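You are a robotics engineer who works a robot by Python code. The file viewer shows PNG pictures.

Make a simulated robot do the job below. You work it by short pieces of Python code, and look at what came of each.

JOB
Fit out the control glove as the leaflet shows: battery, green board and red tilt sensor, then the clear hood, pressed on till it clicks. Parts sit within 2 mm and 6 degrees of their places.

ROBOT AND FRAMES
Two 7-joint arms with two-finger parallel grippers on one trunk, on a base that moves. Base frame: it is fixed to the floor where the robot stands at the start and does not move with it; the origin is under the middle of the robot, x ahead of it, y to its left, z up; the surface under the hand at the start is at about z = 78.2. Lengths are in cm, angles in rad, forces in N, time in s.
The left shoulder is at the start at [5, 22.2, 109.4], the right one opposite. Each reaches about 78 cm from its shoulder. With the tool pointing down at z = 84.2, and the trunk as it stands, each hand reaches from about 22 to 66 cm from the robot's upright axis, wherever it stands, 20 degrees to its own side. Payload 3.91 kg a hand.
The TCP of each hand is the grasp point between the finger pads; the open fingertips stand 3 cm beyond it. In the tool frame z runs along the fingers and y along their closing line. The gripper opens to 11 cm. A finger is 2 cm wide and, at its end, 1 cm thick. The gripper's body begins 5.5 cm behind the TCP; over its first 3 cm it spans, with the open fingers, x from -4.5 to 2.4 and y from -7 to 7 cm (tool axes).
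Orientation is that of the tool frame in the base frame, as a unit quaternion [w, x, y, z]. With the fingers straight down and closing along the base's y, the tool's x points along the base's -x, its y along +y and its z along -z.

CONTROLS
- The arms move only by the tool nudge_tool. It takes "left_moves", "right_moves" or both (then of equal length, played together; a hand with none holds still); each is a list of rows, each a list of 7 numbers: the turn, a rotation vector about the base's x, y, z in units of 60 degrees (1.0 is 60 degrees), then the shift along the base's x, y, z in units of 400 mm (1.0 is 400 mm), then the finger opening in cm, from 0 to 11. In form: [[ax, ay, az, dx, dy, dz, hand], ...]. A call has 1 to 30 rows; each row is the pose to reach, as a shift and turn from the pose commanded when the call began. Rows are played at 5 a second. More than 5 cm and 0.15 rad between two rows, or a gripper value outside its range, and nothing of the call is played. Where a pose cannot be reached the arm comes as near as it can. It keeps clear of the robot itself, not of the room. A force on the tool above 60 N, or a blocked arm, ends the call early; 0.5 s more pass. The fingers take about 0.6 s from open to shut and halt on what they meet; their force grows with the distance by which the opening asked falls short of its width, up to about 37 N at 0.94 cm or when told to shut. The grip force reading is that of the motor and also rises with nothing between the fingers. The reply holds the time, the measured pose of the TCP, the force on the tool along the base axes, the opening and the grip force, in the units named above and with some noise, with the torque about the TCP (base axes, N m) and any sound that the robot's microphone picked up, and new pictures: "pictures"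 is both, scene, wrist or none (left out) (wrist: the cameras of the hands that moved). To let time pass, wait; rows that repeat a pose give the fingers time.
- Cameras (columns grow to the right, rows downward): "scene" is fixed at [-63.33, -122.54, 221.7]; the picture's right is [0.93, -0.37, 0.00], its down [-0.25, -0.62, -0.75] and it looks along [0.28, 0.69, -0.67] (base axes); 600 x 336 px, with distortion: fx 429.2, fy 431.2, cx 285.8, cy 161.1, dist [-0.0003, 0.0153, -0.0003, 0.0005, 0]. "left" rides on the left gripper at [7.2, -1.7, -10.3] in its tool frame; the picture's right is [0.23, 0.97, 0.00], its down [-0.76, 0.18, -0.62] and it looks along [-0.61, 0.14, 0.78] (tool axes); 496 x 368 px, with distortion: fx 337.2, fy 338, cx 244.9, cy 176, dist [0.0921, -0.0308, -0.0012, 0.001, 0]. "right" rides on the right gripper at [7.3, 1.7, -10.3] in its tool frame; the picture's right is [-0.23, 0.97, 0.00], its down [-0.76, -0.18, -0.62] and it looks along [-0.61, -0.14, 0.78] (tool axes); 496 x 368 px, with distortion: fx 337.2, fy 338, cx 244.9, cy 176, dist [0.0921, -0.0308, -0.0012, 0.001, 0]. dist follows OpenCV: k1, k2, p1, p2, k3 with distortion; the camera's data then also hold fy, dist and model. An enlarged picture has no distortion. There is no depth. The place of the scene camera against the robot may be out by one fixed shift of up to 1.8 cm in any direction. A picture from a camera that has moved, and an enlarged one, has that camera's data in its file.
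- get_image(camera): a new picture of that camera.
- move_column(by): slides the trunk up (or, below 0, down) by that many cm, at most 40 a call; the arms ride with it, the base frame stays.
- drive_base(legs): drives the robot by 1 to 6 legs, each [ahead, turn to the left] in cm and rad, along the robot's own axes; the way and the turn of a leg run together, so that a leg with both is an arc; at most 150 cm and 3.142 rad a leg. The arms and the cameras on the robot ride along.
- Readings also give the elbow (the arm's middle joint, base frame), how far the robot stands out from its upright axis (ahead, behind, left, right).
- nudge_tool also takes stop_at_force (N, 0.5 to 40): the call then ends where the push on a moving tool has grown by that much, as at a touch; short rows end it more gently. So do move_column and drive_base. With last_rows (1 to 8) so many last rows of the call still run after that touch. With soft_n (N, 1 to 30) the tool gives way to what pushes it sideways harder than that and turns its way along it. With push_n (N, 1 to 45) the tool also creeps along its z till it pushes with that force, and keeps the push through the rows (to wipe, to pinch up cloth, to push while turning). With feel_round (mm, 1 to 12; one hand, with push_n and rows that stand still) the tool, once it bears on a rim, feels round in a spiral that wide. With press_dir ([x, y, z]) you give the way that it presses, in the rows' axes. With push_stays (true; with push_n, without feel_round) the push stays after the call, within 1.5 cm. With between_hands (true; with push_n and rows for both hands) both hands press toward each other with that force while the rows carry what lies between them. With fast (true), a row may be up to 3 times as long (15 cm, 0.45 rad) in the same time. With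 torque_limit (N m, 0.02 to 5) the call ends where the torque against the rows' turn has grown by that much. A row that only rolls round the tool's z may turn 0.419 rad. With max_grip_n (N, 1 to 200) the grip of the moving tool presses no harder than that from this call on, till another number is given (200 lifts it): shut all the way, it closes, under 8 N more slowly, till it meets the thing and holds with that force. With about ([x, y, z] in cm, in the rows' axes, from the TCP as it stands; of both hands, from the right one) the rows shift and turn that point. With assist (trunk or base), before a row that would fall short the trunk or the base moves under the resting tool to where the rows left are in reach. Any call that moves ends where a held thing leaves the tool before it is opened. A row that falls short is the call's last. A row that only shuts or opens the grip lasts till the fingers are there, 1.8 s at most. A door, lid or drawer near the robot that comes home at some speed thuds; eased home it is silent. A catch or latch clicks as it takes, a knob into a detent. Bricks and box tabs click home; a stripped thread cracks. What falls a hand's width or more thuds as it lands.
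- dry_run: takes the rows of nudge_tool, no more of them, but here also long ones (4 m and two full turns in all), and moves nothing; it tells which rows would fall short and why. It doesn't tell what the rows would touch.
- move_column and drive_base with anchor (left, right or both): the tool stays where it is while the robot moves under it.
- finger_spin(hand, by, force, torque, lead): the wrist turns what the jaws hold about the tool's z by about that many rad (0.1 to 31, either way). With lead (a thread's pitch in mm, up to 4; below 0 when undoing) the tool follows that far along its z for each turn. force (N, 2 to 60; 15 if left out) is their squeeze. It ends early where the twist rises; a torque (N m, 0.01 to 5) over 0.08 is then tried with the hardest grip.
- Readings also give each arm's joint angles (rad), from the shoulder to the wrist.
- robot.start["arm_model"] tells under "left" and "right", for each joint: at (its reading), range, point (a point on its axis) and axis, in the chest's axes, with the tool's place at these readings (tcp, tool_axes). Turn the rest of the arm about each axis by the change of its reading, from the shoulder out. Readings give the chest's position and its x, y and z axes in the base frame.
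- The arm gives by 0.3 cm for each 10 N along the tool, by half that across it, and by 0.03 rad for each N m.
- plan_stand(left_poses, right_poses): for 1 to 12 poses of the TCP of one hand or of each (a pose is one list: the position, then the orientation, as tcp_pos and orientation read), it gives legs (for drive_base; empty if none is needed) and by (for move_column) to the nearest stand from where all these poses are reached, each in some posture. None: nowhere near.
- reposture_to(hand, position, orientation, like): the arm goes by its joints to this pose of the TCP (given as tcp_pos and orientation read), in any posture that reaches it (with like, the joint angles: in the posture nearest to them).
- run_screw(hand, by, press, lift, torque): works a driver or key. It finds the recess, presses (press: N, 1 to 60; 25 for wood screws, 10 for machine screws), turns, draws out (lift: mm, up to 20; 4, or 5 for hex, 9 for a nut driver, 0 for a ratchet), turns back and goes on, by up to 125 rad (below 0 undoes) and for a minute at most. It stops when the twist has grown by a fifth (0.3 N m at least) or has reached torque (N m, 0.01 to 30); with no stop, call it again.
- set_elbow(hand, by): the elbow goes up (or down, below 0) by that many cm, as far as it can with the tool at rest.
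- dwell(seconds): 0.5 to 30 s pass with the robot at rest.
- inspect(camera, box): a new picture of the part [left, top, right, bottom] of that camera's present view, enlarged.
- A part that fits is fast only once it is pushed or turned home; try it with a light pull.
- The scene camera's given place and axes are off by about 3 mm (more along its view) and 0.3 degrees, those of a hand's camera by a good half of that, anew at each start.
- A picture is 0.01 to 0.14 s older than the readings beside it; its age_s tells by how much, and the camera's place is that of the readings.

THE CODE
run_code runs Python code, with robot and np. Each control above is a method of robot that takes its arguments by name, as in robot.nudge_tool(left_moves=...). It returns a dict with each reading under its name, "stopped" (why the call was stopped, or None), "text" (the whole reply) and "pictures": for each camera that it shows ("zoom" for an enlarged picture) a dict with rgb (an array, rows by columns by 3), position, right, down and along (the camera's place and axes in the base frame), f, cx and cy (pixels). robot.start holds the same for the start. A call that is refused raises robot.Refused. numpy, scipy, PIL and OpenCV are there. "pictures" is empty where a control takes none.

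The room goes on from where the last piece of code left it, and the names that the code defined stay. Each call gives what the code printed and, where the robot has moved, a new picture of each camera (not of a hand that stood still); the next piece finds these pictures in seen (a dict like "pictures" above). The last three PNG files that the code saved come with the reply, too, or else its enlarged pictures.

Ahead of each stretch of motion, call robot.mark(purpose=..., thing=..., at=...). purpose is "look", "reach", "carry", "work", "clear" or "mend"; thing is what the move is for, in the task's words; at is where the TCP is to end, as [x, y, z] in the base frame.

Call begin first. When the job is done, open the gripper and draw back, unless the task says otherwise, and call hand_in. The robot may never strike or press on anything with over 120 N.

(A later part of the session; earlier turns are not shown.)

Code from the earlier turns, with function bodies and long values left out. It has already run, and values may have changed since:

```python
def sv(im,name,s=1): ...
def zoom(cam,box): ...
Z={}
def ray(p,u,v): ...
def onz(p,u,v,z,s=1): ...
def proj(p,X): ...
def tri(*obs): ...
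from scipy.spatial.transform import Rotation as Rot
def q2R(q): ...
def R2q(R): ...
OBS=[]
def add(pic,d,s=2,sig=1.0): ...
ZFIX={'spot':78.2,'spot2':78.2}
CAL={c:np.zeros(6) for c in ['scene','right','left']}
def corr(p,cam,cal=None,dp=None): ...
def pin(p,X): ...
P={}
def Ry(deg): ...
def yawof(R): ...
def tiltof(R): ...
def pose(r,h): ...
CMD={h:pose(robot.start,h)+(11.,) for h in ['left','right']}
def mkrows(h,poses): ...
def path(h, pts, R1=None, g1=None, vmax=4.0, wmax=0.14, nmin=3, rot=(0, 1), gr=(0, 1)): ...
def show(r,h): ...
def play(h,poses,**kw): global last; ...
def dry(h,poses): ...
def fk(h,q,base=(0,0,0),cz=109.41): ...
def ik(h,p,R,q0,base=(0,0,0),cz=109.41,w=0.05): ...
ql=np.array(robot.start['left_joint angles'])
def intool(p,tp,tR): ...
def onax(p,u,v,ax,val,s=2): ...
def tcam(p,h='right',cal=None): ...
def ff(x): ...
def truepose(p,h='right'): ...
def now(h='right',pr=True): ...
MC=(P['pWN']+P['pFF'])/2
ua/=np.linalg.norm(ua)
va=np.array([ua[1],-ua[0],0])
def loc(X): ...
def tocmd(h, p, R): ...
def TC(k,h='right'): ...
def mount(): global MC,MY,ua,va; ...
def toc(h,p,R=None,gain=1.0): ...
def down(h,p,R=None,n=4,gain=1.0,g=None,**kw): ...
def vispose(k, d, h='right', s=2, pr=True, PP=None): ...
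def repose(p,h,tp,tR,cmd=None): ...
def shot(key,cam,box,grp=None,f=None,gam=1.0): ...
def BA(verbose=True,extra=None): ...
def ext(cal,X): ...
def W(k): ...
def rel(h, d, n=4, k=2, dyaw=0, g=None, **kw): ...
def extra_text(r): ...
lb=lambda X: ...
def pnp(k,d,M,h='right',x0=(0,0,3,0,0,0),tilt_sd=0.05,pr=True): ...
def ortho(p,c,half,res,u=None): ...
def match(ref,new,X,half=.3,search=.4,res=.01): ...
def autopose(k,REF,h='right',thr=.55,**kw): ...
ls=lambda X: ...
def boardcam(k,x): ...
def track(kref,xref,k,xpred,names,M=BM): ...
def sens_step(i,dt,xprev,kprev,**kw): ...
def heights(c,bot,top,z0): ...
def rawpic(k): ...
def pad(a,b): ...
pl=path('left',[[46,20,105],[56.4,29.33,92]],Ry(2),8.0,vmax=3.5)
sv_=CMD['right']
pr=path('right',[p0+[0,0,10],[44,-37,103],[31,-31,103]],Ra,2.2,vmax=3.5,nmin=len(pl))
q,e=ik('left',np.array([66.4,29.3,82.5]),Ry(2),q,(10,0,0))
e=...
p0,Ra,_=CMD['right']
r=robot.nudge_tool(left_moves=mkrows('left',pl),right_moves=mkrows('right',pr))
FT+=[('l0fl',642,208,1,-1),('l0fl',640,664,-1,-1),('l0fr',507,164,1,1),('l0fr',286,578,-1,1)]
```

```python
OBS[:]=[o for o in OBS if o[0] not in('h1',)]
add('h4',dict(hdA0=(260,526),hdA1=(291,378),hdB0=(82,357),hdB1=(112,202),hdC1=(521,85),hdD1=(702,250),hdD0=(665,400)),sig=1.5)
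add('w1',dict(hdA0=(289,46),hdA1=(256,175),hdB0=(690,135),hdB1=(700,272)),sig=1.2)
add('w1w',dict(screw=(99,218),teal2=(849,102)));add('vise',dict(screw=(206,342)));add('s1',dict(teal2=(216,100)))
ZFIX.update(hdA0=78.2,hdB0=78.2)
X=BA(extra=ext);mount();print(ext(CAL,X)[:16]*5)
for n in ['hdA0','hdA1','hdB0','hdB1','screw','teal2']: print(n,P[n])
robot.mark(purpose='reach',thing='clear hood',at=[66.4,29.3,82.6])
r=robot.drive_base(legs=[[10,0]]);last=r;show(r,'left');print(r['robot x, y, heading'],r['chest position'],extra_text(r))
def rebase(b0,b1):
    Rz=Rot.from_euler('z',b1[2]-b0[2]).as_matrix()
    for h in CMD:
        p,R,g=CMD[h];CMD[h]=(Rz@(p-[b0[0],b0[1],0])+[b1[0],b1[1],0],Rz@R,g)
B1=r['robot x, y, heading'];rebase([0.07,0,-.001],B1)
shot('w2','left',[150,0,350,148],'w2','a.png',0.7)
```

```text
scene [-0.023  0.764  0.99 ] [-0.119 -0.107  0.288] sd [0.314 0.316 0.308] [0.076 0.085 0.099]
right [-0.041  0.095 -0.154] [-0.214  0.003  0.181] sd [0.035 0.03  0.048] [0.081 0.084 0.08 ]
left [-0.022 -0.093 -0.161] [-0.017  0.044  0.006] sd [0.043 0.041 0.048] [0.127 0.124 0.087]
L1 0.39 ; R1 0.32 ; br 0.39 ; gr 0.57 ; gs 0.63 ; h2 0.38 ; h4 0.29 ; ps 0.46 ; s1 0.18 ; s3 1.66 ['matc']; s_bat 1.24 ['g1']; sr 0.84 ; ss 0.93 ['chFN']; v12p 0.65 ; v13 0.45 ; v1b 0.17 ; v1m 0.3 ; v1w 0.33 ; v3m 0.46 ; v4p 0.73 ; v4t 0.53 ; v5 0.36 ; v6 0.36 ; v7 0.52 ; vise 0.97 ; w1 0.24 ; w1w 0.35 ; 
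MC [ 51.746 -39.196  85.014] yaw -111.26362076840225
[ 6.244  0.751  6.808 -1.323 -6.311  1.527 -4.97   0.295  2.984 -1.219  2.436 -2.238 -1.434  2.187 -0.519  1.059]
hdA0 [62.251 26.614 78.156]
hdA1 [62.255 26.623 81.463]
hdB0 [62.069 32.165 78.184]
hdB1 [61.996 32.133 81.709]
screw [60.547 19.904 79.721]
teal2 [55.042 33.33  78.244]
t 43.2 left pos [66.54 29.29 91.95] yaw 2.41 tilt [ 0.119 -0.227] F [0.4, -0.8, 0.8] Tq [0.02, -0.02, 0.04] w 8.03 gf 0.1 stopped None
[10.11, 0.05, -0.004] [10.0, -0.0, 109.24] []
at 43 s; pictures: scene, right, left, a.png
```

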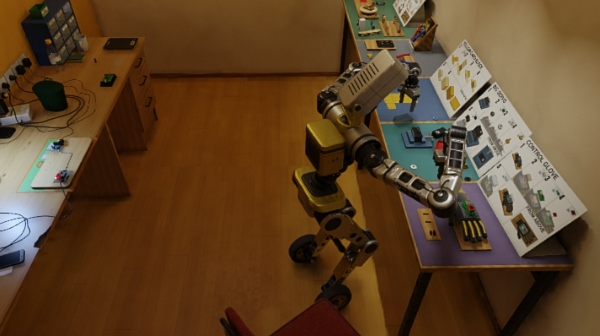

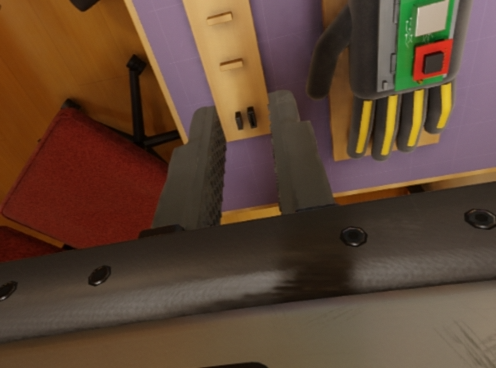

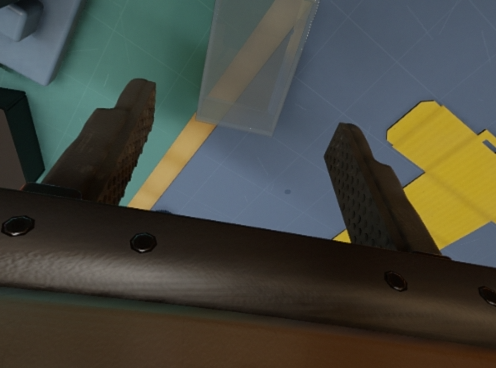

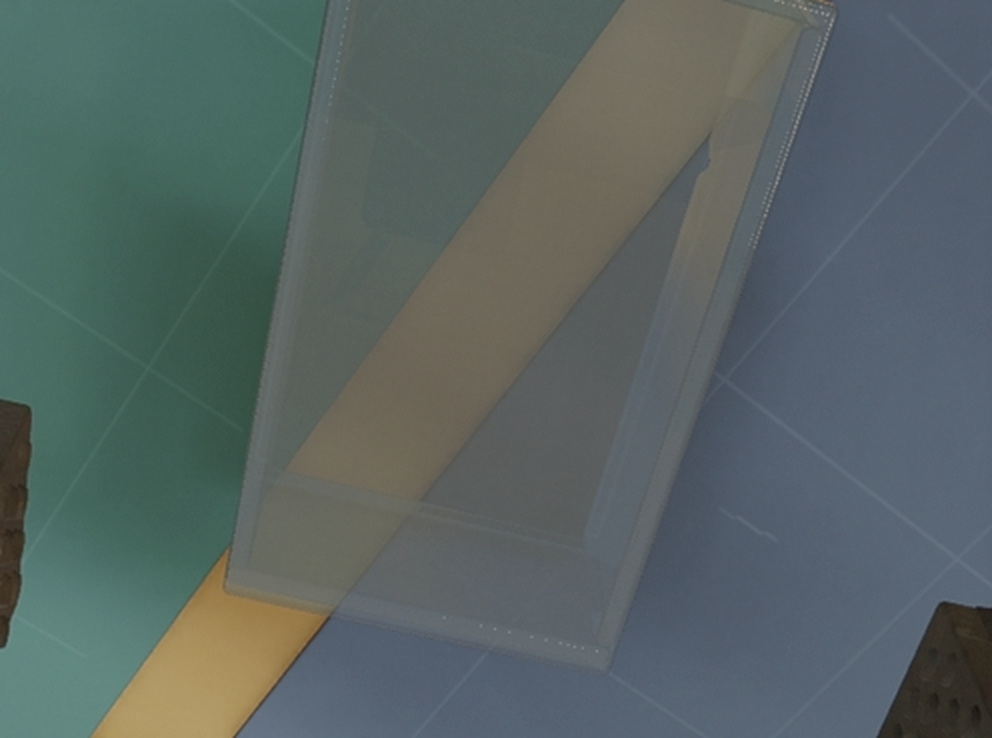

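```python
add('w2',dict(hdB1=(836,4),hdC1=(610,673),hdD1=(223,592),gA=(722,377),gB=(958,560),gC=(975,93),gD=(148,371)),sig=1.2)
add('w1',dict(gA=(652,457),gB=(893,600),gC=(872,241),gD=(103,450)))
X=BA(extra=ext);mount()
for n in ['hdA0','hdA1','hdB0','hdB1','hdC1','hdD1','gA','gB','gC','gD']: print(n,P[n])
HC=np.mean([P[n] for n in ['hdA1','hdB1','hdC1','hdD1']],0);uh=(P['hdC1']+P['hdD1']-P['hdA1']-P['hdB1'])/2
print(HC,np.linalg.norm(uh),np.degrees(np.arctan2(uh[1],uh[0])))
w2=vispose('w2',dict(gA=(722,377),gB=(958,560),gC=(975,93),gD=(148,371),hdC1=(610,673)),'left')
print(yawof(Z['w2']['tool'][1]),tiltof(Z['w2']['tool'][1]),yawof(CMD['left'][1]))
shot('r2','right',[366,0,496,100],'r2','a.png',0.7)
```

```text
scene [-0.143  0.829  1.011] [-0.099 -0.071  0.288] sd [0.303 0.311 0.292] [0.073 0.08  0.096]
right [-0.038  0.095 -0.155] [-0.213 -0.006  0.204] sd [0.034 0.03  0.047] [0.081 0.082 0.077]
left [-0.023 -0.097 -0.164] [-0.034  0.043  0.039] sd [0.042 0.04  0.046] [0.124 0.12  0.084]
L1 0.41 ; R1 0.32 ; br 0.38 ; gr 0.57 ; gs 0.62 ; h2 0.39 ; h4 0.42 ; ps 0.46 ; s1 0.13 ; s3 1.65 ['matc']; s_bat 1.26 ['g1']; sr 0.84 ; ss 0.93 ['chFN']; v12p 0.65 ; v13 0.45 ; v1b 0.17 ; v1m 0.3 ; v1w 0.34 ; v3m 0.47 ; v4p 0.73 ; v4t 0.53 ; v5 0.36 ; v6 0.36 ; v7 0.52 ; vise 1.0 ; w1 0.33 ; w1w 0.35 ; w2 0.38 ; 
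MC [ 51.747 -39.201  85.015] yaw -111.29515945109368
hdA0 [62.303 26.63  78.155]
hdA1 [62.306 26.638 81.465]
hdB0 [62.125 32.187 78.181]
hdB1 [62.05 32.14 81.71]
hdC1 [71.018 32.468 81.648]
hdD1 [71.182 26.894 81.66 ]
gA [67.639 33.297 78.274]
gB [69.473 37.975 78.253]
gC [63.061 35.188 78.199]
gD [69.865 25.096 78.186]
[66.639 29.535 81.621] 8.927088115846162 1.873525173569363
w2 visual [66.396 29.247 91.959] read [66.465 29.258 91.975] camplace [66.326 29.274 91.975] cmd [66.528 29.211 92.   ] rms 0.26
2.31612440541022 [ 0.081 -0.125] 1.8281126614607532
at 43 s; pictures: a.png
```

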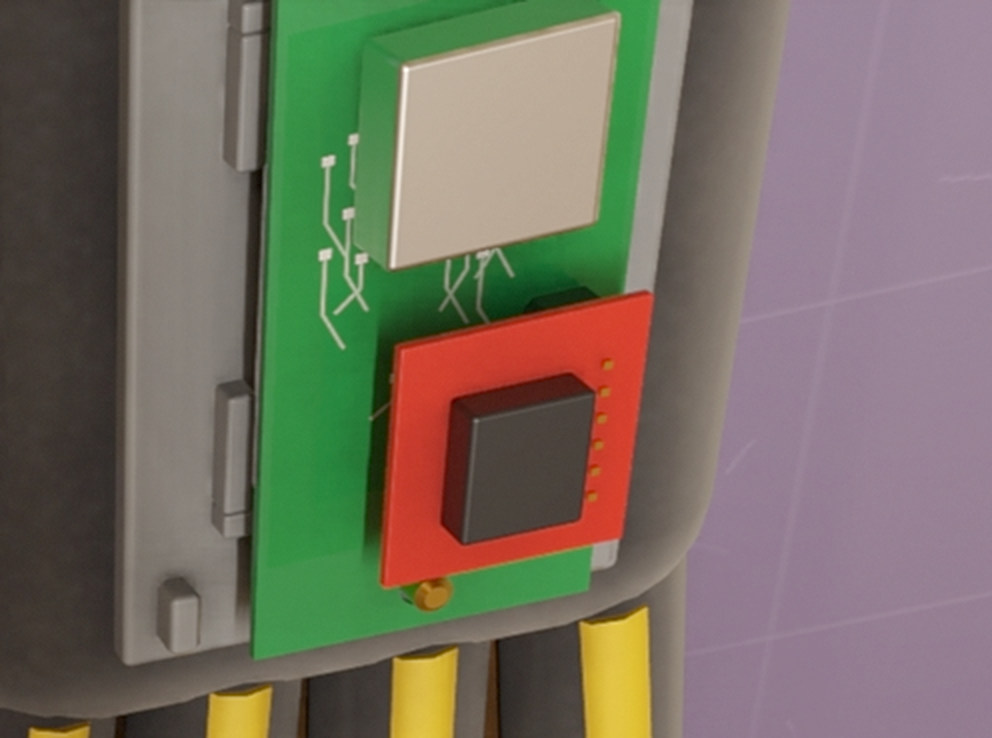

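```python
add('r2',dict(pFN=(124,666),pFF=(615,566),pinF=(432,595),k_sWN=(399,348),k_sWF=(654,294),k_sFF=(621,538),k_sFN=(385,588),k_chWN=(469,417),k_chWF=(597,391),k_chFF=(582,520),k_chFN=(461,545),k_canWN=(401,65),k_canWF=(621,11),k_canFF=(599,221),k_canFN=(389,271),k_bFN=(255,660),k_bFF=(589,591)))
add('s22',dict(pWN=(109,91),pFN=(316,582),pFF=(724,577),pinF=(531,428),k_sWN=(403,210),k_sWF=(579,207),k_sFF=(642,351),k_sFN=(466,353),k_chWN=(468,213),k_chWF=(553,212),k_chFF=(587,288),k_chFN=(502,290),k_canWN=(326,76),k_canWF=(468,74),k_canFF=(515,178),k_canFN=(372,181),k_bFN=(402,484),k_bFF=(668,479)))
X=BA(extra=ext,verbose=False);mount()
for n in X:
    if n.startswith('k_'): print(n,loc(X[n]))
HC=np.mean([P[n] for n in ['hdA1','hdB1','hdC1','hdD1']],0)
w2=vispose('w2',dict(gA=(722,377),gB=(958,560),gC=(975,93),gD=(148,371),hdC1=(610,673)),'left')
G=np.array([HC[0],HC[1],82.6]);p=CMD['left'][0]+G-w2;print(G,p)
R=Rot.from_euler('z',-.35,degrees=True).as_matrix()@CMD['left'][1]
robot.mark(purpose='reach',thing='clear hood',at=G.tolist())
r=play('left',path('left',[p+[0,0,4],p],R,6.8,vmax=2.5,gr=(0,.7)))
shot('w3','left',[130,0,370,200],'w3','a.png',0.7)
shot('h5','scene',[390,105,435,130],None,'b.png',0.7)
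```

```text
MC [ 51.753 -39.211  85.042] yaw -111.27078160882922
k_sWN [-0.137 -0.895  2.613]
k_sWF [-0.145  1.512  2.637]
k_sFF [-2.725  1.514  2.616]
k_sFN [-2.732 -0.872  2.628]
k_chWN [-0.746 -0.398  3.211]
k_chWF [-0.75   0.794  3.223]
k_chFF [-2.112  0.806  3.211]
k_chFN [-2.122 -0.361  3.196]
k_canWN [ 2.54  -1.001  2.407]
k_canWF [2.557 0.975 2.392]
k_canFF [0.622 0.992 2.404]
k_canFN [ 0.594 -0.985  2.409]
k_bFN [-3.957 -1.769  1.388]
k_bFF [-3.94   1.829  1.405]
w2 visual [66.387 29.245 91.954] read [66.465 29.258 91.975] camplace [66.326 29.274 91.975] cmd [66.528 29.211 92.   ] rms 0.26
[66.624 29.531 82.6  ] [66.766 29.497 82.646]
t 44.8 left pos [66.65 29.42 82.66] yaw 1.83 tilt [-0.229 -0.004] F [-0.4, -1.2, -0.2] Tq [-0.02, 0.04, 0.02] w 6.95 gf 0.0 stopped None
at 45 s; pictures: scene, left, a.png, b.png
```

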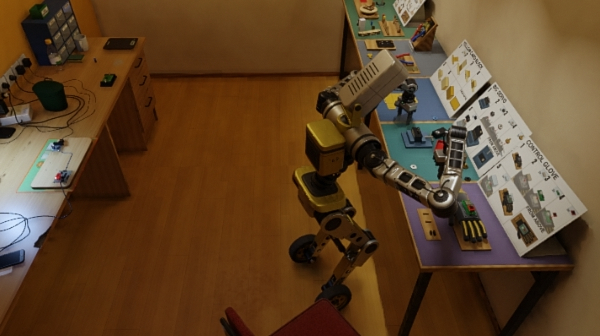

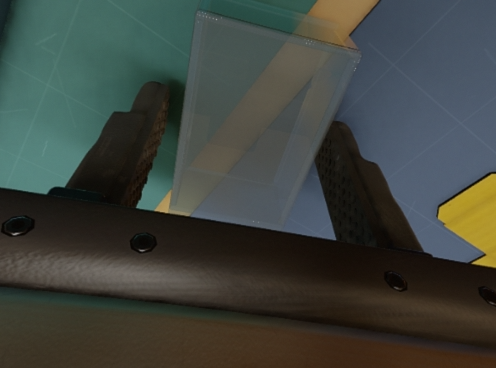

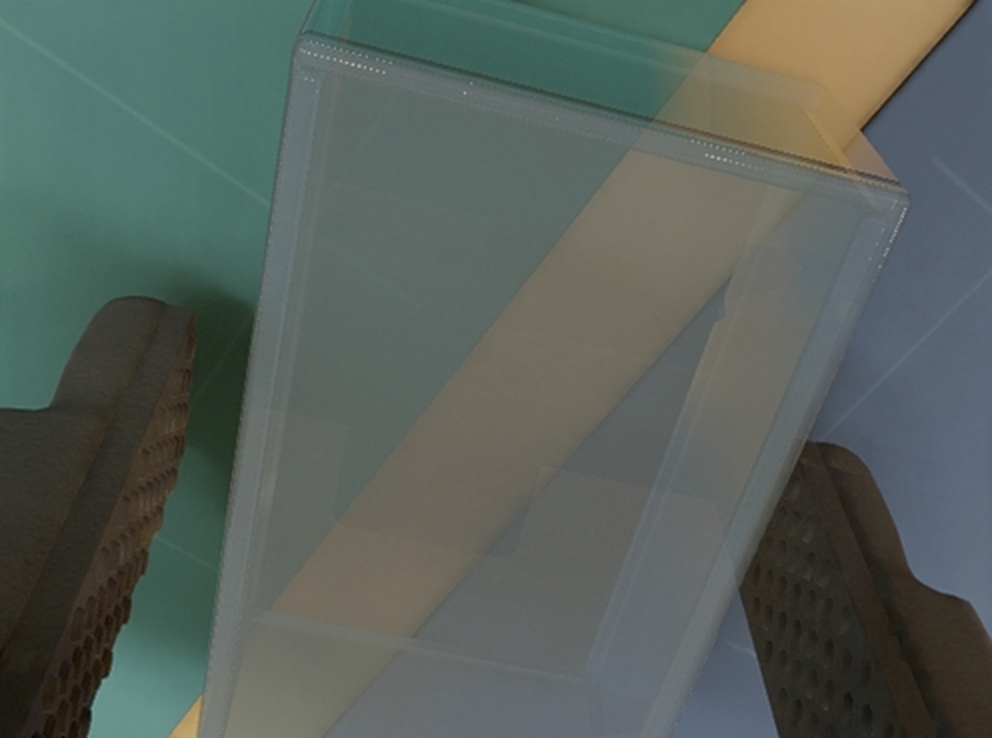

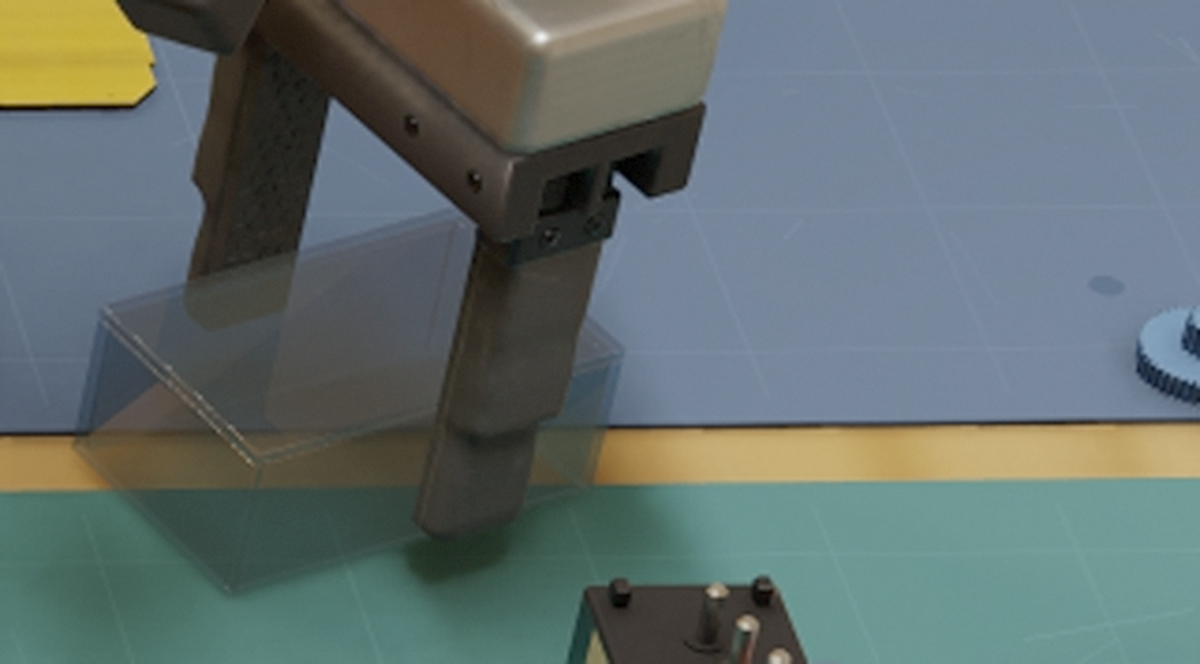

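```python
ct=TC('w3','left')
for zt in [.9,1.0]: 
    a,b=onax(ct,296,33,2,zt),onax(ct,912,193,2,zt);print(a,b,np.linalg.norm(a-b),onax(ct,201,700,2,zt),onax(ct,742,580,2,zt))
dy=(a[1]+b[1])/2;print(dy)
p0,Ra,_=CMD['left'];p=p0+Ra@np.array([0,np.clip(dy,-.25,.25),0])
r=play('left',[(p,Ra,6.2),(p,Ra,0.0)],max_grip_n=25)
shot('w4','left',[150,0,380,100],'w4','a.png',0.7)
shot('w4f','left',[155,150,315,235],'w4','b.png',0.7)
```

```text
[ 4.551 -2.659  0.9  ] [4.497 2.808 0.9  ] 5.466601691479866 [-2.867 -2.726  0.9  ] [0.21  2.827 0.9  ]
[ 4.526 -2.667  1.   ] [4.471 2.848 1.   ] 5.515107104773106 [-2.958 -2.734  1.   ] [0.147 2.868 1.   ]
0.09074407364742032
t 46.2 left pos [66.75 29.46 82.57] yaw 1.83 tilt [-0.229 -0.004] F [-0.2, 0.3, 0.4] Tq [0.0, -0.05, 0.02] w 5.53 gf 20.8 stopped None
at 46 s; pictures: scene, left, a.png, b.png
```

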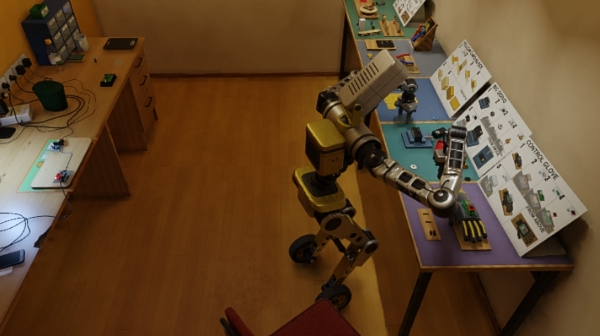

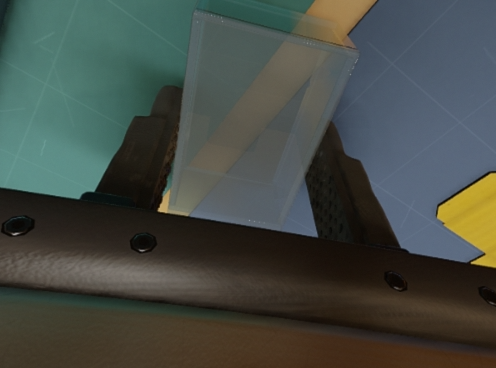

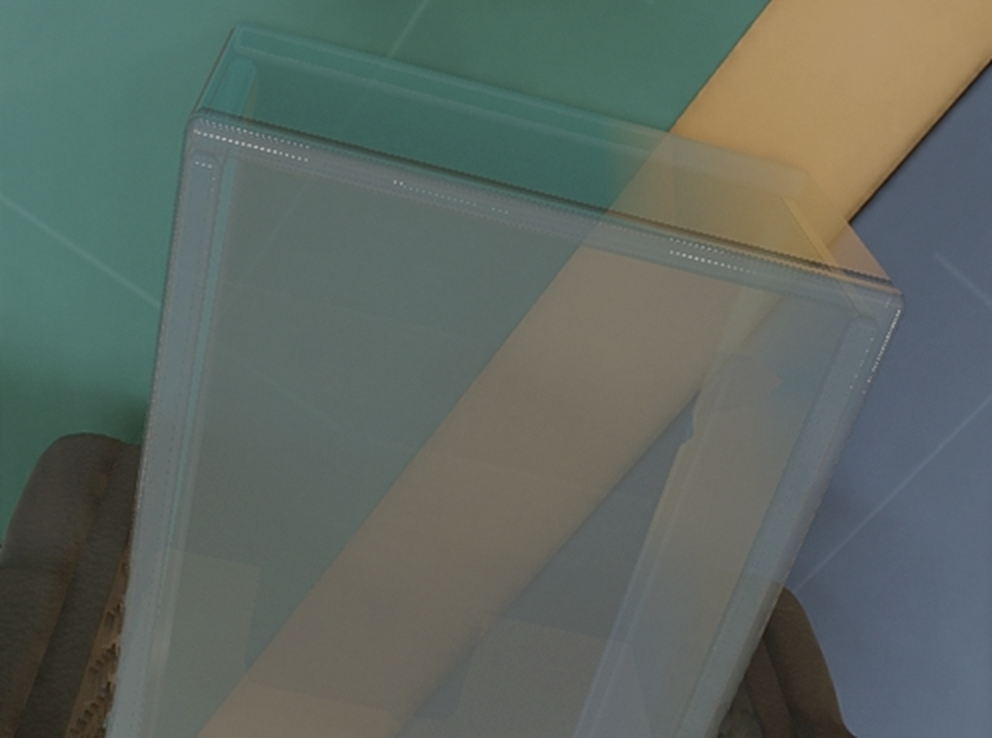

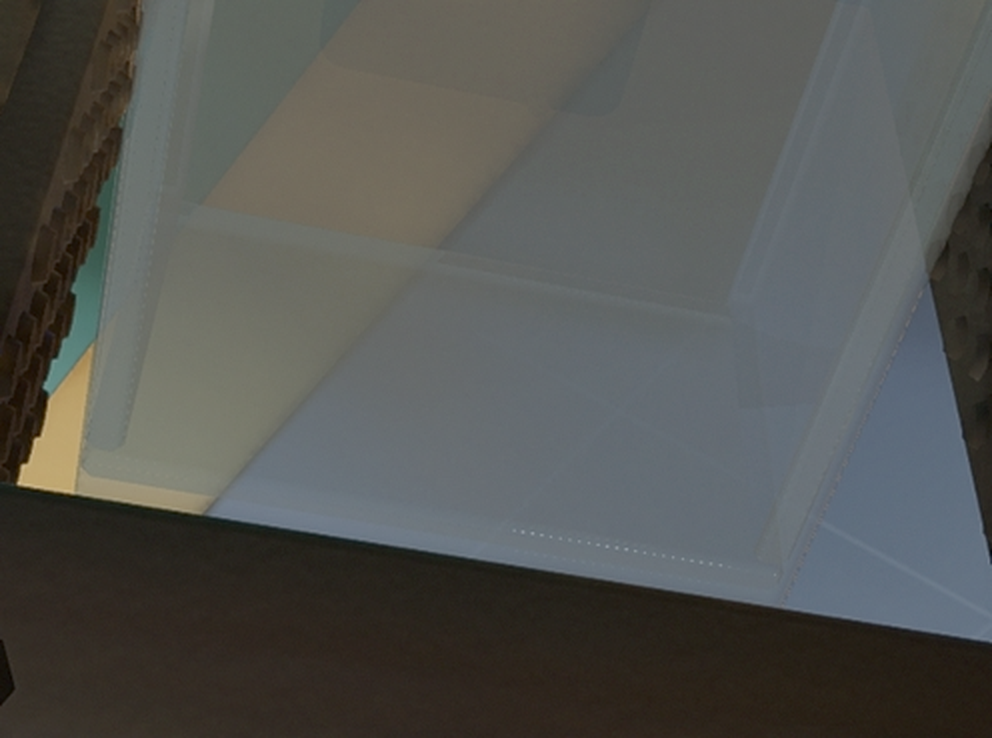

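```python
HM=dict(tA=(4.47,-2.78,-3.47),tB=(4.47,2.78,-3.47),bA=(4.47,-2.78,0),bB=(4.47,2.78,0))
xh=pnp('w4',dict(tA=(186,111),tB=(908,295),bA=(236,25),bB=(803,170)),HM,'left',x0=(0,0,4.4,0,0,0),tilt_sd=.004)
th=1.0;b=np.array([B1[0],B1[1],0]);Rz=Rot.from_euler('z',th).as_matrix()
Q=Rz@(np.array([MC[0],MC[1],96.0])-b)+b;p0=CMD['left'][0]
ps=path('left',[p0+[0,0,10],p0+[0,0,17],Q+[0,6,1],Q],Ry(MY+180+np.degrees(th)),vmax=3.0,wmax=.148,rot=(.06,1))
print(np.array([np.r_[p,yawof(R)] for p,R,_ in ps]));t=dry('left',ps);print(t)
print('vise pins',tri((W('h4'),875,595,2),(rawpic('w1'),15,160))[0])
if 'every row' in t:
    robot.mark(purpose='carry',thing='clear hood',at=[float(MC[0]),float(MC[1]),89.5])
    r=play('left',ps);print(extra_text(r))
    shot('h6','scene',[385,95,465,150],None,'a.png',0.7)
```

```text
w4 in tool [-0.034 -0.007  4.542] rot deg [ 0.233 -0.527  0.19 ] rms 1.53
[[ 66.763  29.588  82.926   1.478]
 [ 66.763  29.587  83.767   1.478]
 [ 66.762  29.578  85.168   5.95 ]
 [ 66.758  29.538  86.848  14.231]
 [ 66.747  29.441  88.526  22.512]
 [ 66.726  29.25   90.196  30.793]
 [ 66.689  28.911  91.841  39.074]
 [ 66.63   28.343  93.42   47.355]
 [ 66.539  27.45   94.836  55.636]
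 [ 66.416  26.193  95.935  63.917]
 [ 66.275  24.671  96.621  72.198]
 [ 66.133  23.03   96.945  80.479]
 [ 66.     21.357  97.014  88.76 ]
 [ 65.882  19.683  96.916  97.041]
 [ 65.781  18.018  96.71  105.322]
 [ 65.702  16.361  96.44  113.603]
 [ 65.66   14.982  96.193 120.504]
 [ 65.648  14.155  96.047 124.645]
 [ 65.647  13.879  96.    126.025]]
every row is in reach
vise pins [66.951 15.922 82.997]
t 50.2 left pos [65.56 13.88 95.87] yaw 126.25 tilt [-0.153  0.206] F [-0.6, -0.8, -1.2] Tq [0.0, 0.02, 0.01] w 5.53 gf 21.4 stopped None
["left joints allow a turn about the tool's z of: [2.793, -3.142]"]
at 50 s; pictures: scene, left, a.png
```

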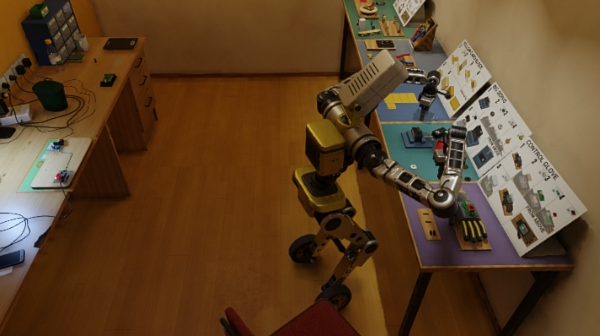

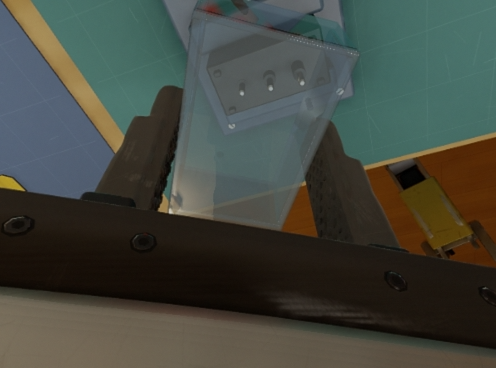

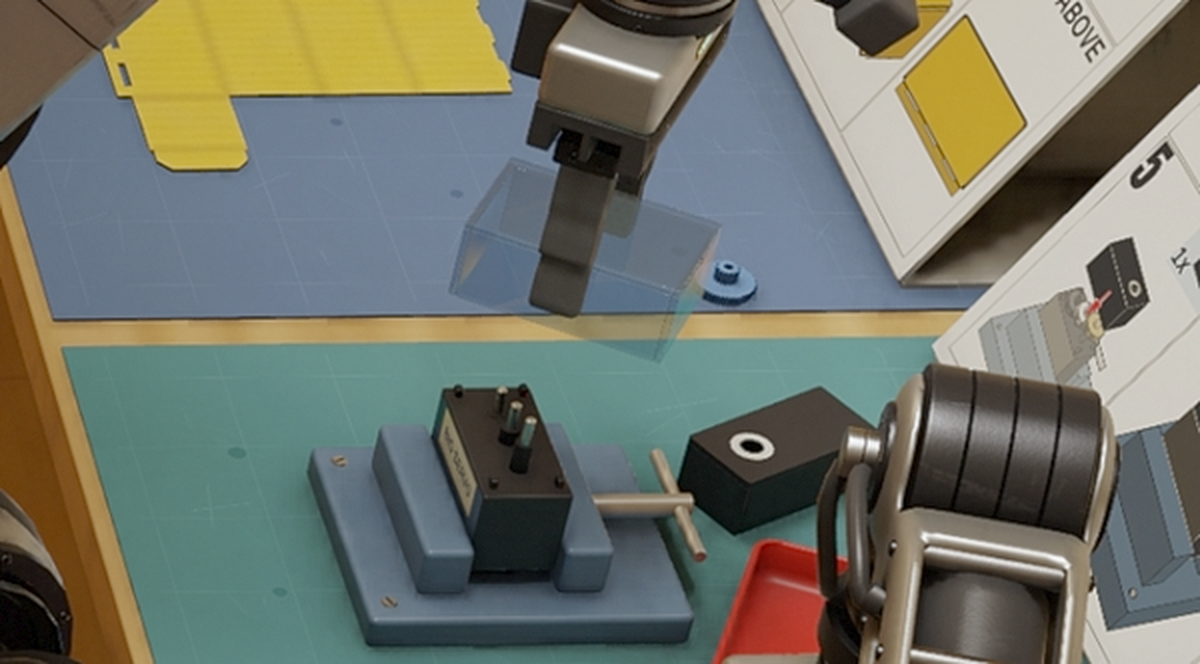

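```python
r=robot.drive_base(legs=[[0,-1.0]]);last=r;show(r,'left');show(r,'right');print(r['robot x, y, heading'],r['chest position'],extra_text(r))
B2=r['robot x, y, heading'];rebase(B1,B2);print(CMD['left'][0],yawof(CMD['left'][1]))
shot('w5','left',[140,0,390,185],'w5','a.png',0.7)
shot('s23','scene',[448,188,502,218],None,'b.png',0.7)
```

```text
t 53.2 left pos [ 51.5  -39.6   95.78] yaw 68.40 tilt [0.095 0.064] F [-0.6, -0.4, -1.0] Tq [-0.02, 0.0, 0.02] w 5.53 gf 20.8 stopped None
t 53.2 right pos [  0.32 -42.95 102.99] yaw -168.86 tilt [ 0.125 -0.103] F [1.3, 0.5, -0.2] Tq [-0.04, 0.03, -0.02] w 2.2 gf 0.1 stopped None
[10.03, 0.22, -1.01] [10.01, -0.0, 109.19] []
[ 51.437 -39.29   96.   ] 68.38544371409228
at 53 s; pictures: scene, right, left, a.png, b.png
```

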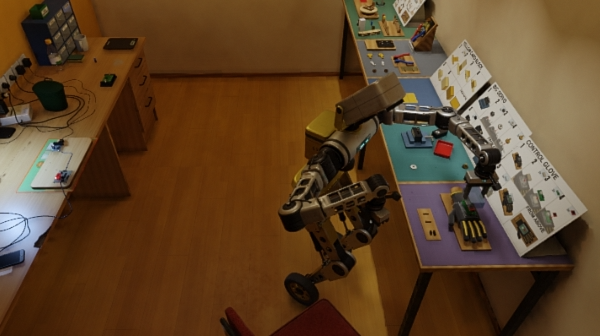

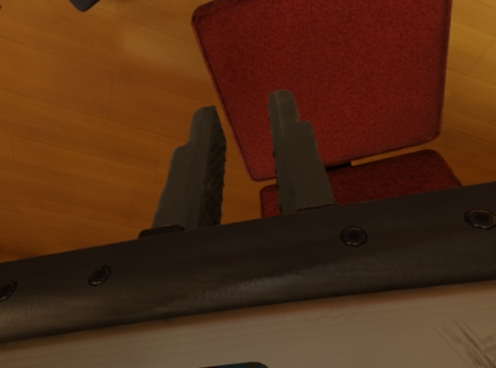

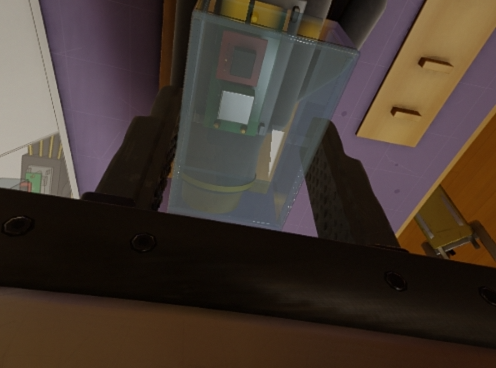

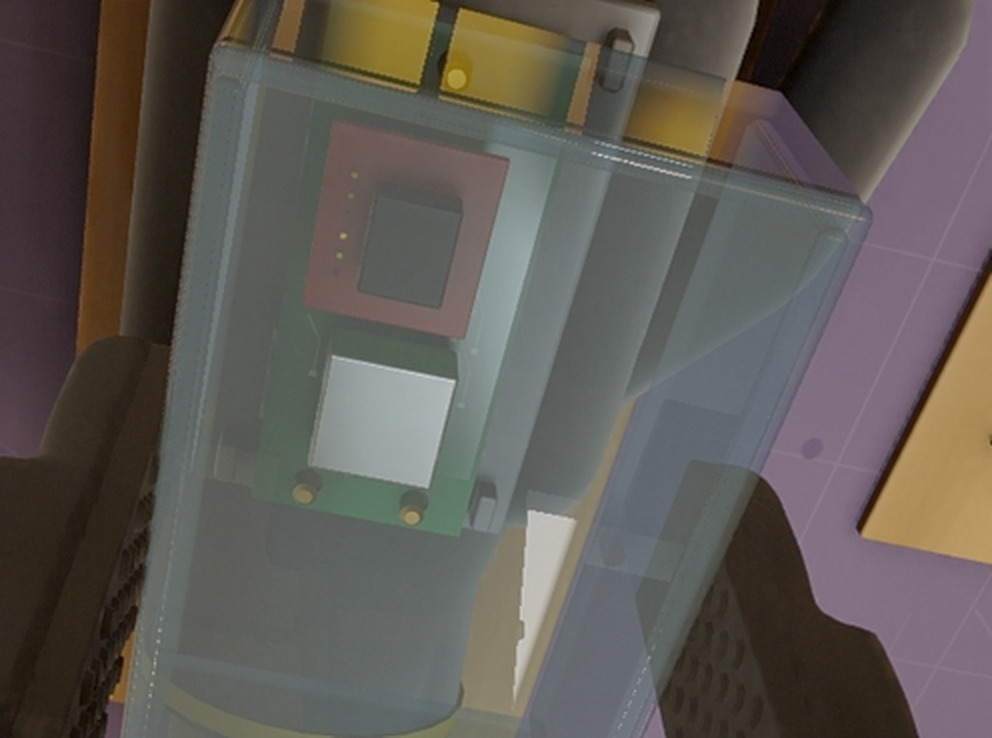

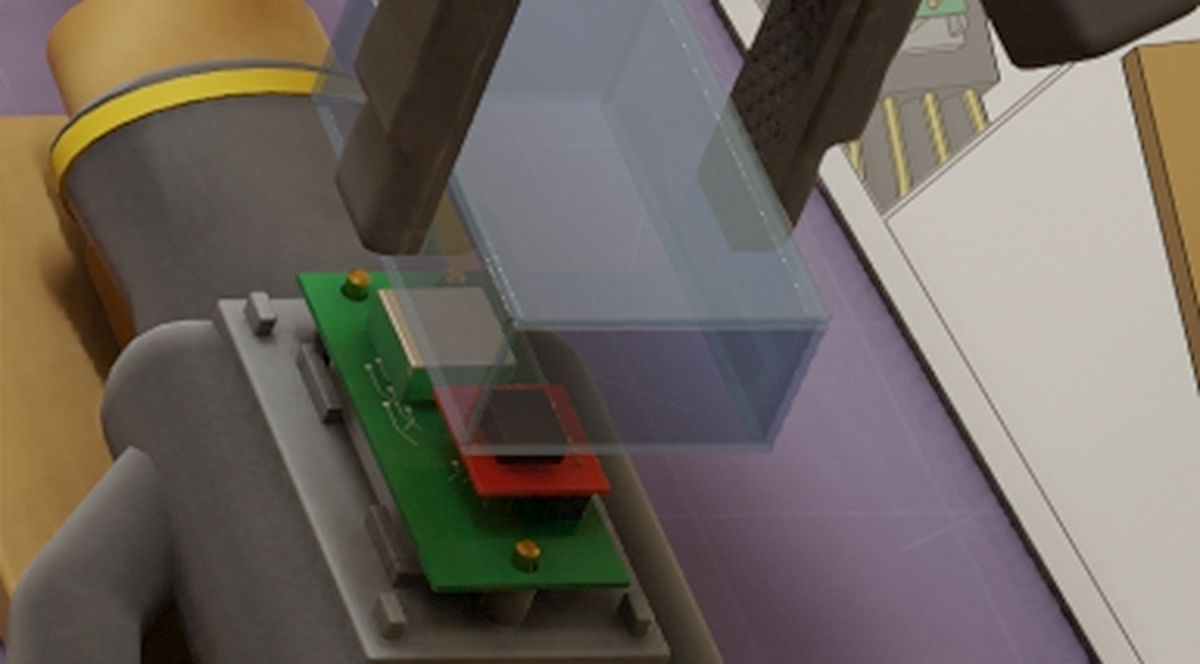

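```python
d5=dict(pinF=(456,78),pinWF=(304,494),pinWN=(411,516),k_sFF=(333,124),k_sFN=(510,159),k_sWN=(464,338),k_sWF=(304,306),k_canFF=(329,354),k_canFN=(458,379),k_canWN=(431,488),k_canWF=(308,465),pFN=(660,12),spot2=(812,448))
add('w5',d5,sig=1.3);X=BA(extra=ext);mount()
w5=vispose('w5',d5,'left');R5=Z['w5']['tool'][1]
MM={n:np.array([-1,-1,-1])*loc(P[n]) for n in P}
xm=pnp('w5',d5,MM,'left',x0=(0,0,11,0,0,0),tilt_sd=.003)
xh=pnp('w4',dict(tA=(186,111),tB=(908,295),bA=(236,25),bB=(803,170)),HM,'left',x0=(0,0,4.4,0,0,0),tilt_sd=.004)
print('mount in tool',R5.T@(MC-w5),yawof(R5),tiltof(R5))
c4=TC('w4','left');print('rim',[onax(c4,u,v,2,4.45) for u,v in [(236,25),(803,170)]],'far rim inner',[onax(TC('w4f','left'),u,v,2,4.45) for u,v in [(183,203),(728,302)]])
cs=W('s23')
for zt in [4.4,4.5]: print('scene rim',zt,[R5.T@(onz(cs,u,v,w5[2]-zt,2)-w5) for u,v in [(463,452),(772,450),(313,94)]])
print('catch',[loc(onz(W('v4t'),u,v,MC[2]+.57,2)) for u,v in [(122,146),(163,137),(156,253),(198,245)]])
```

```text
scene [-0.261  0.926  1.199] [-0.099 -0.031  0.188] sd [0.281 0.289 0.272] [0.068 0.074 0.086]
right [-0.028  0.093 -0.163] [-0.206 -0.031  0.155] sd [0.032 0.029 0.046] [0.076 0.075 0.072]
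left [-0.022 -0.094 -0.195] [-0.019  0.05   0.036] sd [0.039 0.037 0.047] [0.11  0.106 0.08 ]
L1 0.42 ; R1 0.32 ; br 0.39 ; gr 0.61 ; gs 0.83 ; h2 0.38 ; h4 0.39 ; ps 0.44 ; r2 0.58 ; s1 0.06 ; s22 1.02 ['k_chWN']; s3 1.68 ['matc']; s_bat 1.25 ['g1']; sr 0.87 ; ss 0.93 ['chFN']; v12p 0.66 ; v13 0.45 ; v1b 0.18 ; v1m 0.31 ; v1w 0.34 ; v3m 0.47 ; v4p 0.75 ; v4t 0.49 ; v5 0.35 ; v6 0.4 ; v7 0.53 ; vise 0.95 ; w1 0.34 ; w1w 0.34 ; w2 0.38 ; w5 0.7 ; 
MC [ 51.76  -39.171  85.055] yaw -111.26915761438723
w5 visual [ 51.359 -39.712  95.998] read [ 51.438 -39.479  95.86 ] camplace [ 51.378 -39.547  95.799] cmd [ 51.437 -39.29   96.   ] rms 0.53
w5 in tool [-0.627 -0.187 10.949] rot deg [ 0.073  0.111 -0.449] rms 0.52
w4 in tool [-0.015 -0.009  4.518] rot deg [ 0.225 -0.523  0.188] rms 1.53
mount in tool [-0.624 -0.187 10.944] 68.35297561780752 [-0.017  0.155]
rim [array([ 4.469, -2.734,  4.45 ]), array([4.481, 2.693, 4.45 ])] far rim inner [array([-4.163, -2.487,  4.45 ]), array([-4.147,  2.5  ,  4.45 ])]
scene rim 4.4 [array([4.613, 2.924, 4.393]), array([ 4.617, -2.622,  4.386]), array([-4.278,  2.838,  4.414])]
scene rim 4.5 [array([4.524, 2.867, 4.493]), array([ 4.528, -2.683,  4.486]), array([-4.374,  2.781,  4.514])]
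catch [array([ 4.174, -2.424,  0.57 ]), array([ 4.164, -2.129,  0.57 ]), array([ 3.441, -2.449,  0.57 ]), array([ 3.425, -2.14 ,  0.57 ])]
at 53 s; pictures: none, as the robot has not moved
```

```python
p0,Ra,_=CMD['left'];d=R5@np.array([-.62,-.18,5.45])
R=Rot.from_euler('z',.5,degrees=True).as_matrix()@Ra
ps=path('left',[p0+d*[1,1,.15],p0+d*[1,1,.3],p0+d*[1,1,.6],p0+d],R,vmax=1.3,rot=(0,.5));print(np.array([p for p,_,_ in ps]))
r=play('left',ps)
shot('w6','left',[140,0,390,215],'w6','a.png',0.7)
shot('s24','scene',[458,202,490,220],None,'b.png',0.6)
```

```text
[[ 51.504 -39.201  95.851]
 [ 51.661 -38.992  95.36 ]
 [ 51.784 -38.828  94.455]
 [ 51.823 -38.776  93.341]
 [ 51.83  -38.767  92.225]
 [ 51.831 -38.766  91.295]
 [ 51.831 -38.766  90.737]
 [ 51.831 -38.766  90.551]]
t 55.0 left pos [ 51.71 -39.12  90.25] yaw 68.81 tilt [0.189 0.13 ] F [-0.6, 0.5, -1.0] Tq [0.01, -0.03, 0.01] w 5.53 gf 21.0 stopped None
at 55 s; pictures: scene, left, a.png, b.png
```

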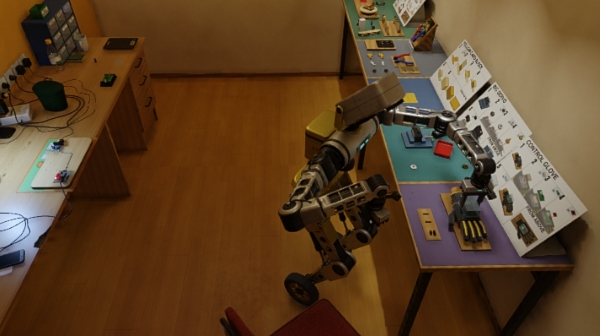

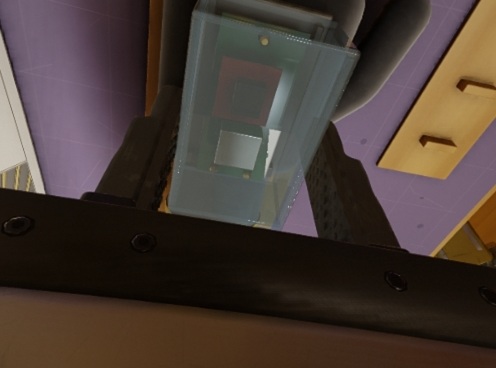

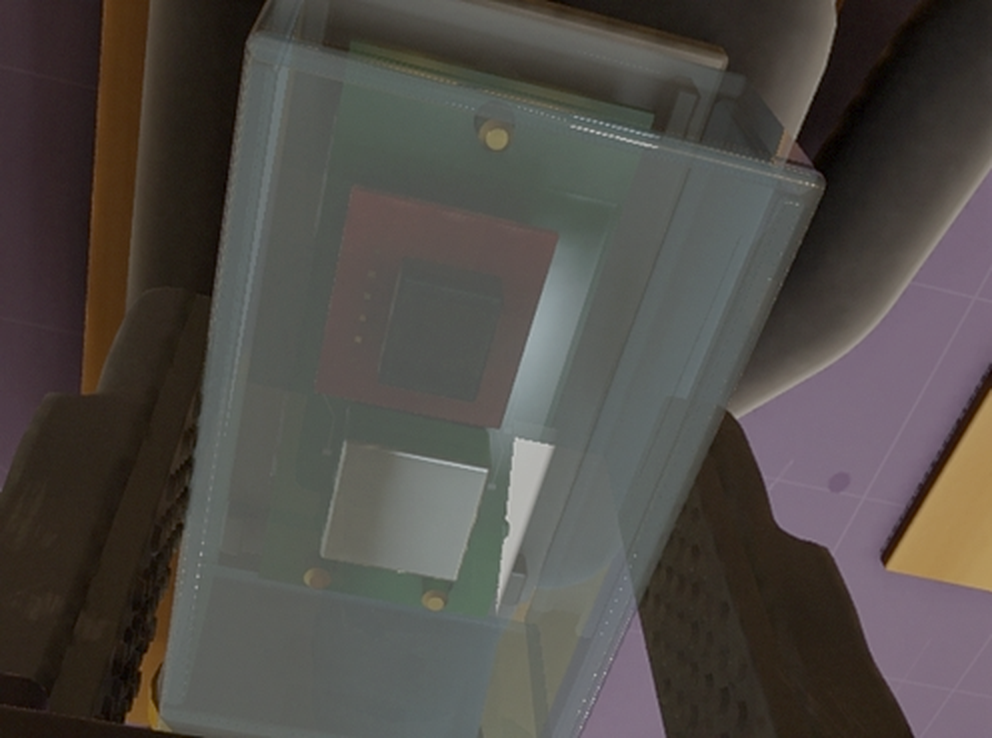

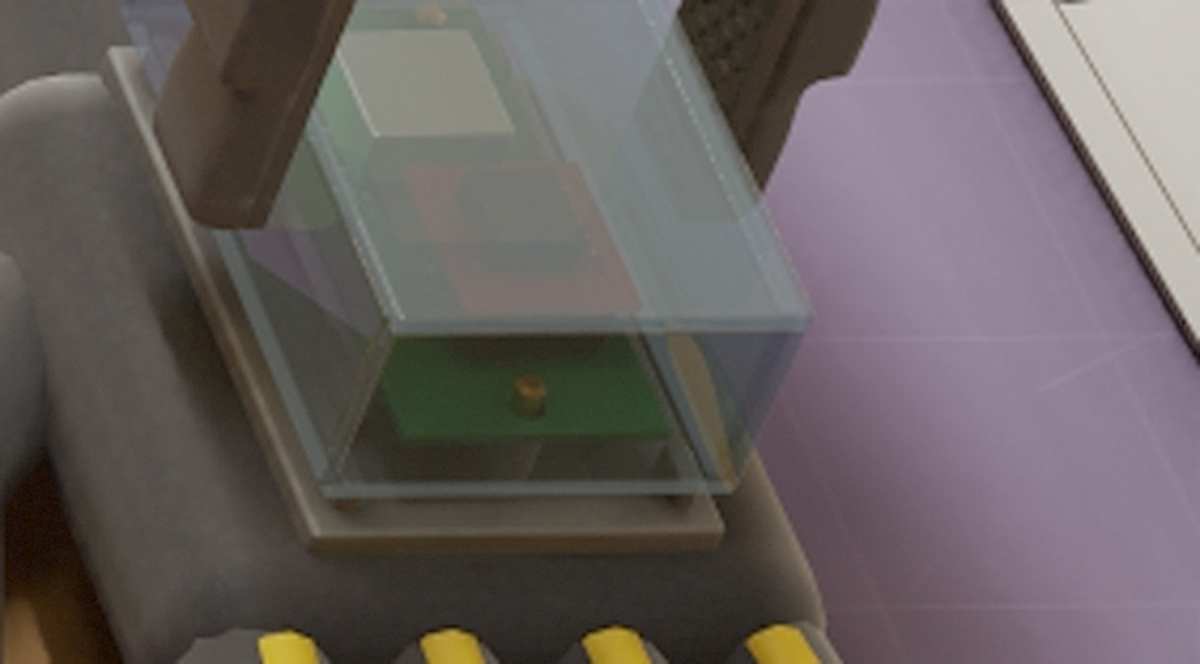

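```python
d6=dict(pinF=(496,138),pinWF=(315,579),pinWN=(434,602),k_sFF=(352,188),k_sFN=(558,235),k_sWN=(499,428),k_sWF=(314,391),k_canFF=(343,441),k_canFN=(491,469),k_canWN=(456,580),k_canWF=(320,556),pFN=(727,56),spot2=(839,482))
xm=pnp('w6',d6,MM,'left',x0=(0,0,5.4,0,0,0),tilt_sd=.003)
w6=vispose('w6',d6,'left');R6=Z['w6']['tool'][1];print('mount in tool',R6.T@(MC-w6))
cs=W('s24');print('plate',[loc(onz(cs,u,v,MC[2],2)) for u,v in [(314,537),(725,532),(108,47)]])
for zt in [4.42,4.52]: print('rim',zt,[loc(onz(cs,u,v,w6[2]-zt,2)) for u,v in [(322,500),(733,495)]],'top',[loc(onz(cs,u,v,w6[2]-zt+3.47,2)) for u,v in [(393,322),(813,318)]])
c6=corr(Z['w6'],'left');c6['position']=c6['position']+w6-Z['w6']['tool'][0]
for a,b in [((747,76),(322,500)),((828,177),(393,322)),((249,30),(813,318)),((727,56),(314,537))]:
    X_,e=tri((c6,*a,2),(cs,*b,2));print(loc(X_),e)
```

```text
w6 in tool [ 0.018 -0.086  5.377] rot deg [0.109 0.157 0.12 ] rms 0.35
w6 visual [ 51.686 -39.144  90.432] read [ 51.738 -38.974  90.375] camplace [ 51.671 -39.035  90.325] cmd [ 51.831 -38.766  90.551] rms 0.35
mount in tool [ 0.021 -0.086  5.376]
plate [array([-4.475, -2.775,  0.   ]), array([-4.475,  2.797,  0.   ]), array([ 4.497, -2.765,  0.   ])]
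rim 4.42 [array([-4.641, -2.985,  0.956]), array([-4.641,  2.563,  0.956])] top [array([-4.538, -2.965,  4.426]), array([-4.557,  2.626,  4.426])]
rim 4.52 [array([-4.556, -2.93 ,  0.856]), array([-4.556,  2.622,  0.856])] top [array([-4.45 , -2.909,  4.326]), array([-4.469,  2.687,  4.326])]
[-4.459 -2.872  0.748] [0.004, 0.004]
[-4.473 -2.906  4.329] [0.018, 0.018]
[-4.504  2.679  4.355] [0.014, 0.014]
[-4.468 -2.771 -0.008] [0.0, 0.0]
at 55 s; pictures: none, as the robot has not moved
```

```python
cprev=CMD['left'][0].copy();dd=0.10*va+0.0*ua+[0,0,-.95]
r=rel('left',dd,n=6,k=1,stop_at_force=6);print(extra_text(r))
shot('w7','left',[140,0,390,215],'w7','a.png',0.7)
shot('s25','scene',[458,202,490,220],None,'b.png',0.6)
```

```text
t 56.6 left pos [ 51.74 -39.18  89.72] yaw 68.91 tilt [0.094 0.065] F [-1.6, 1.3, 3.9] Tq [-0.07, -0.01, 0.06] w 5.53 gf 21.6 stopped None
["left joints allow a turn about the tool's z of: [2.793, -3.142]", 'heard: snap']
at 57 s; pictures: scene, left, a.png, b.png
```

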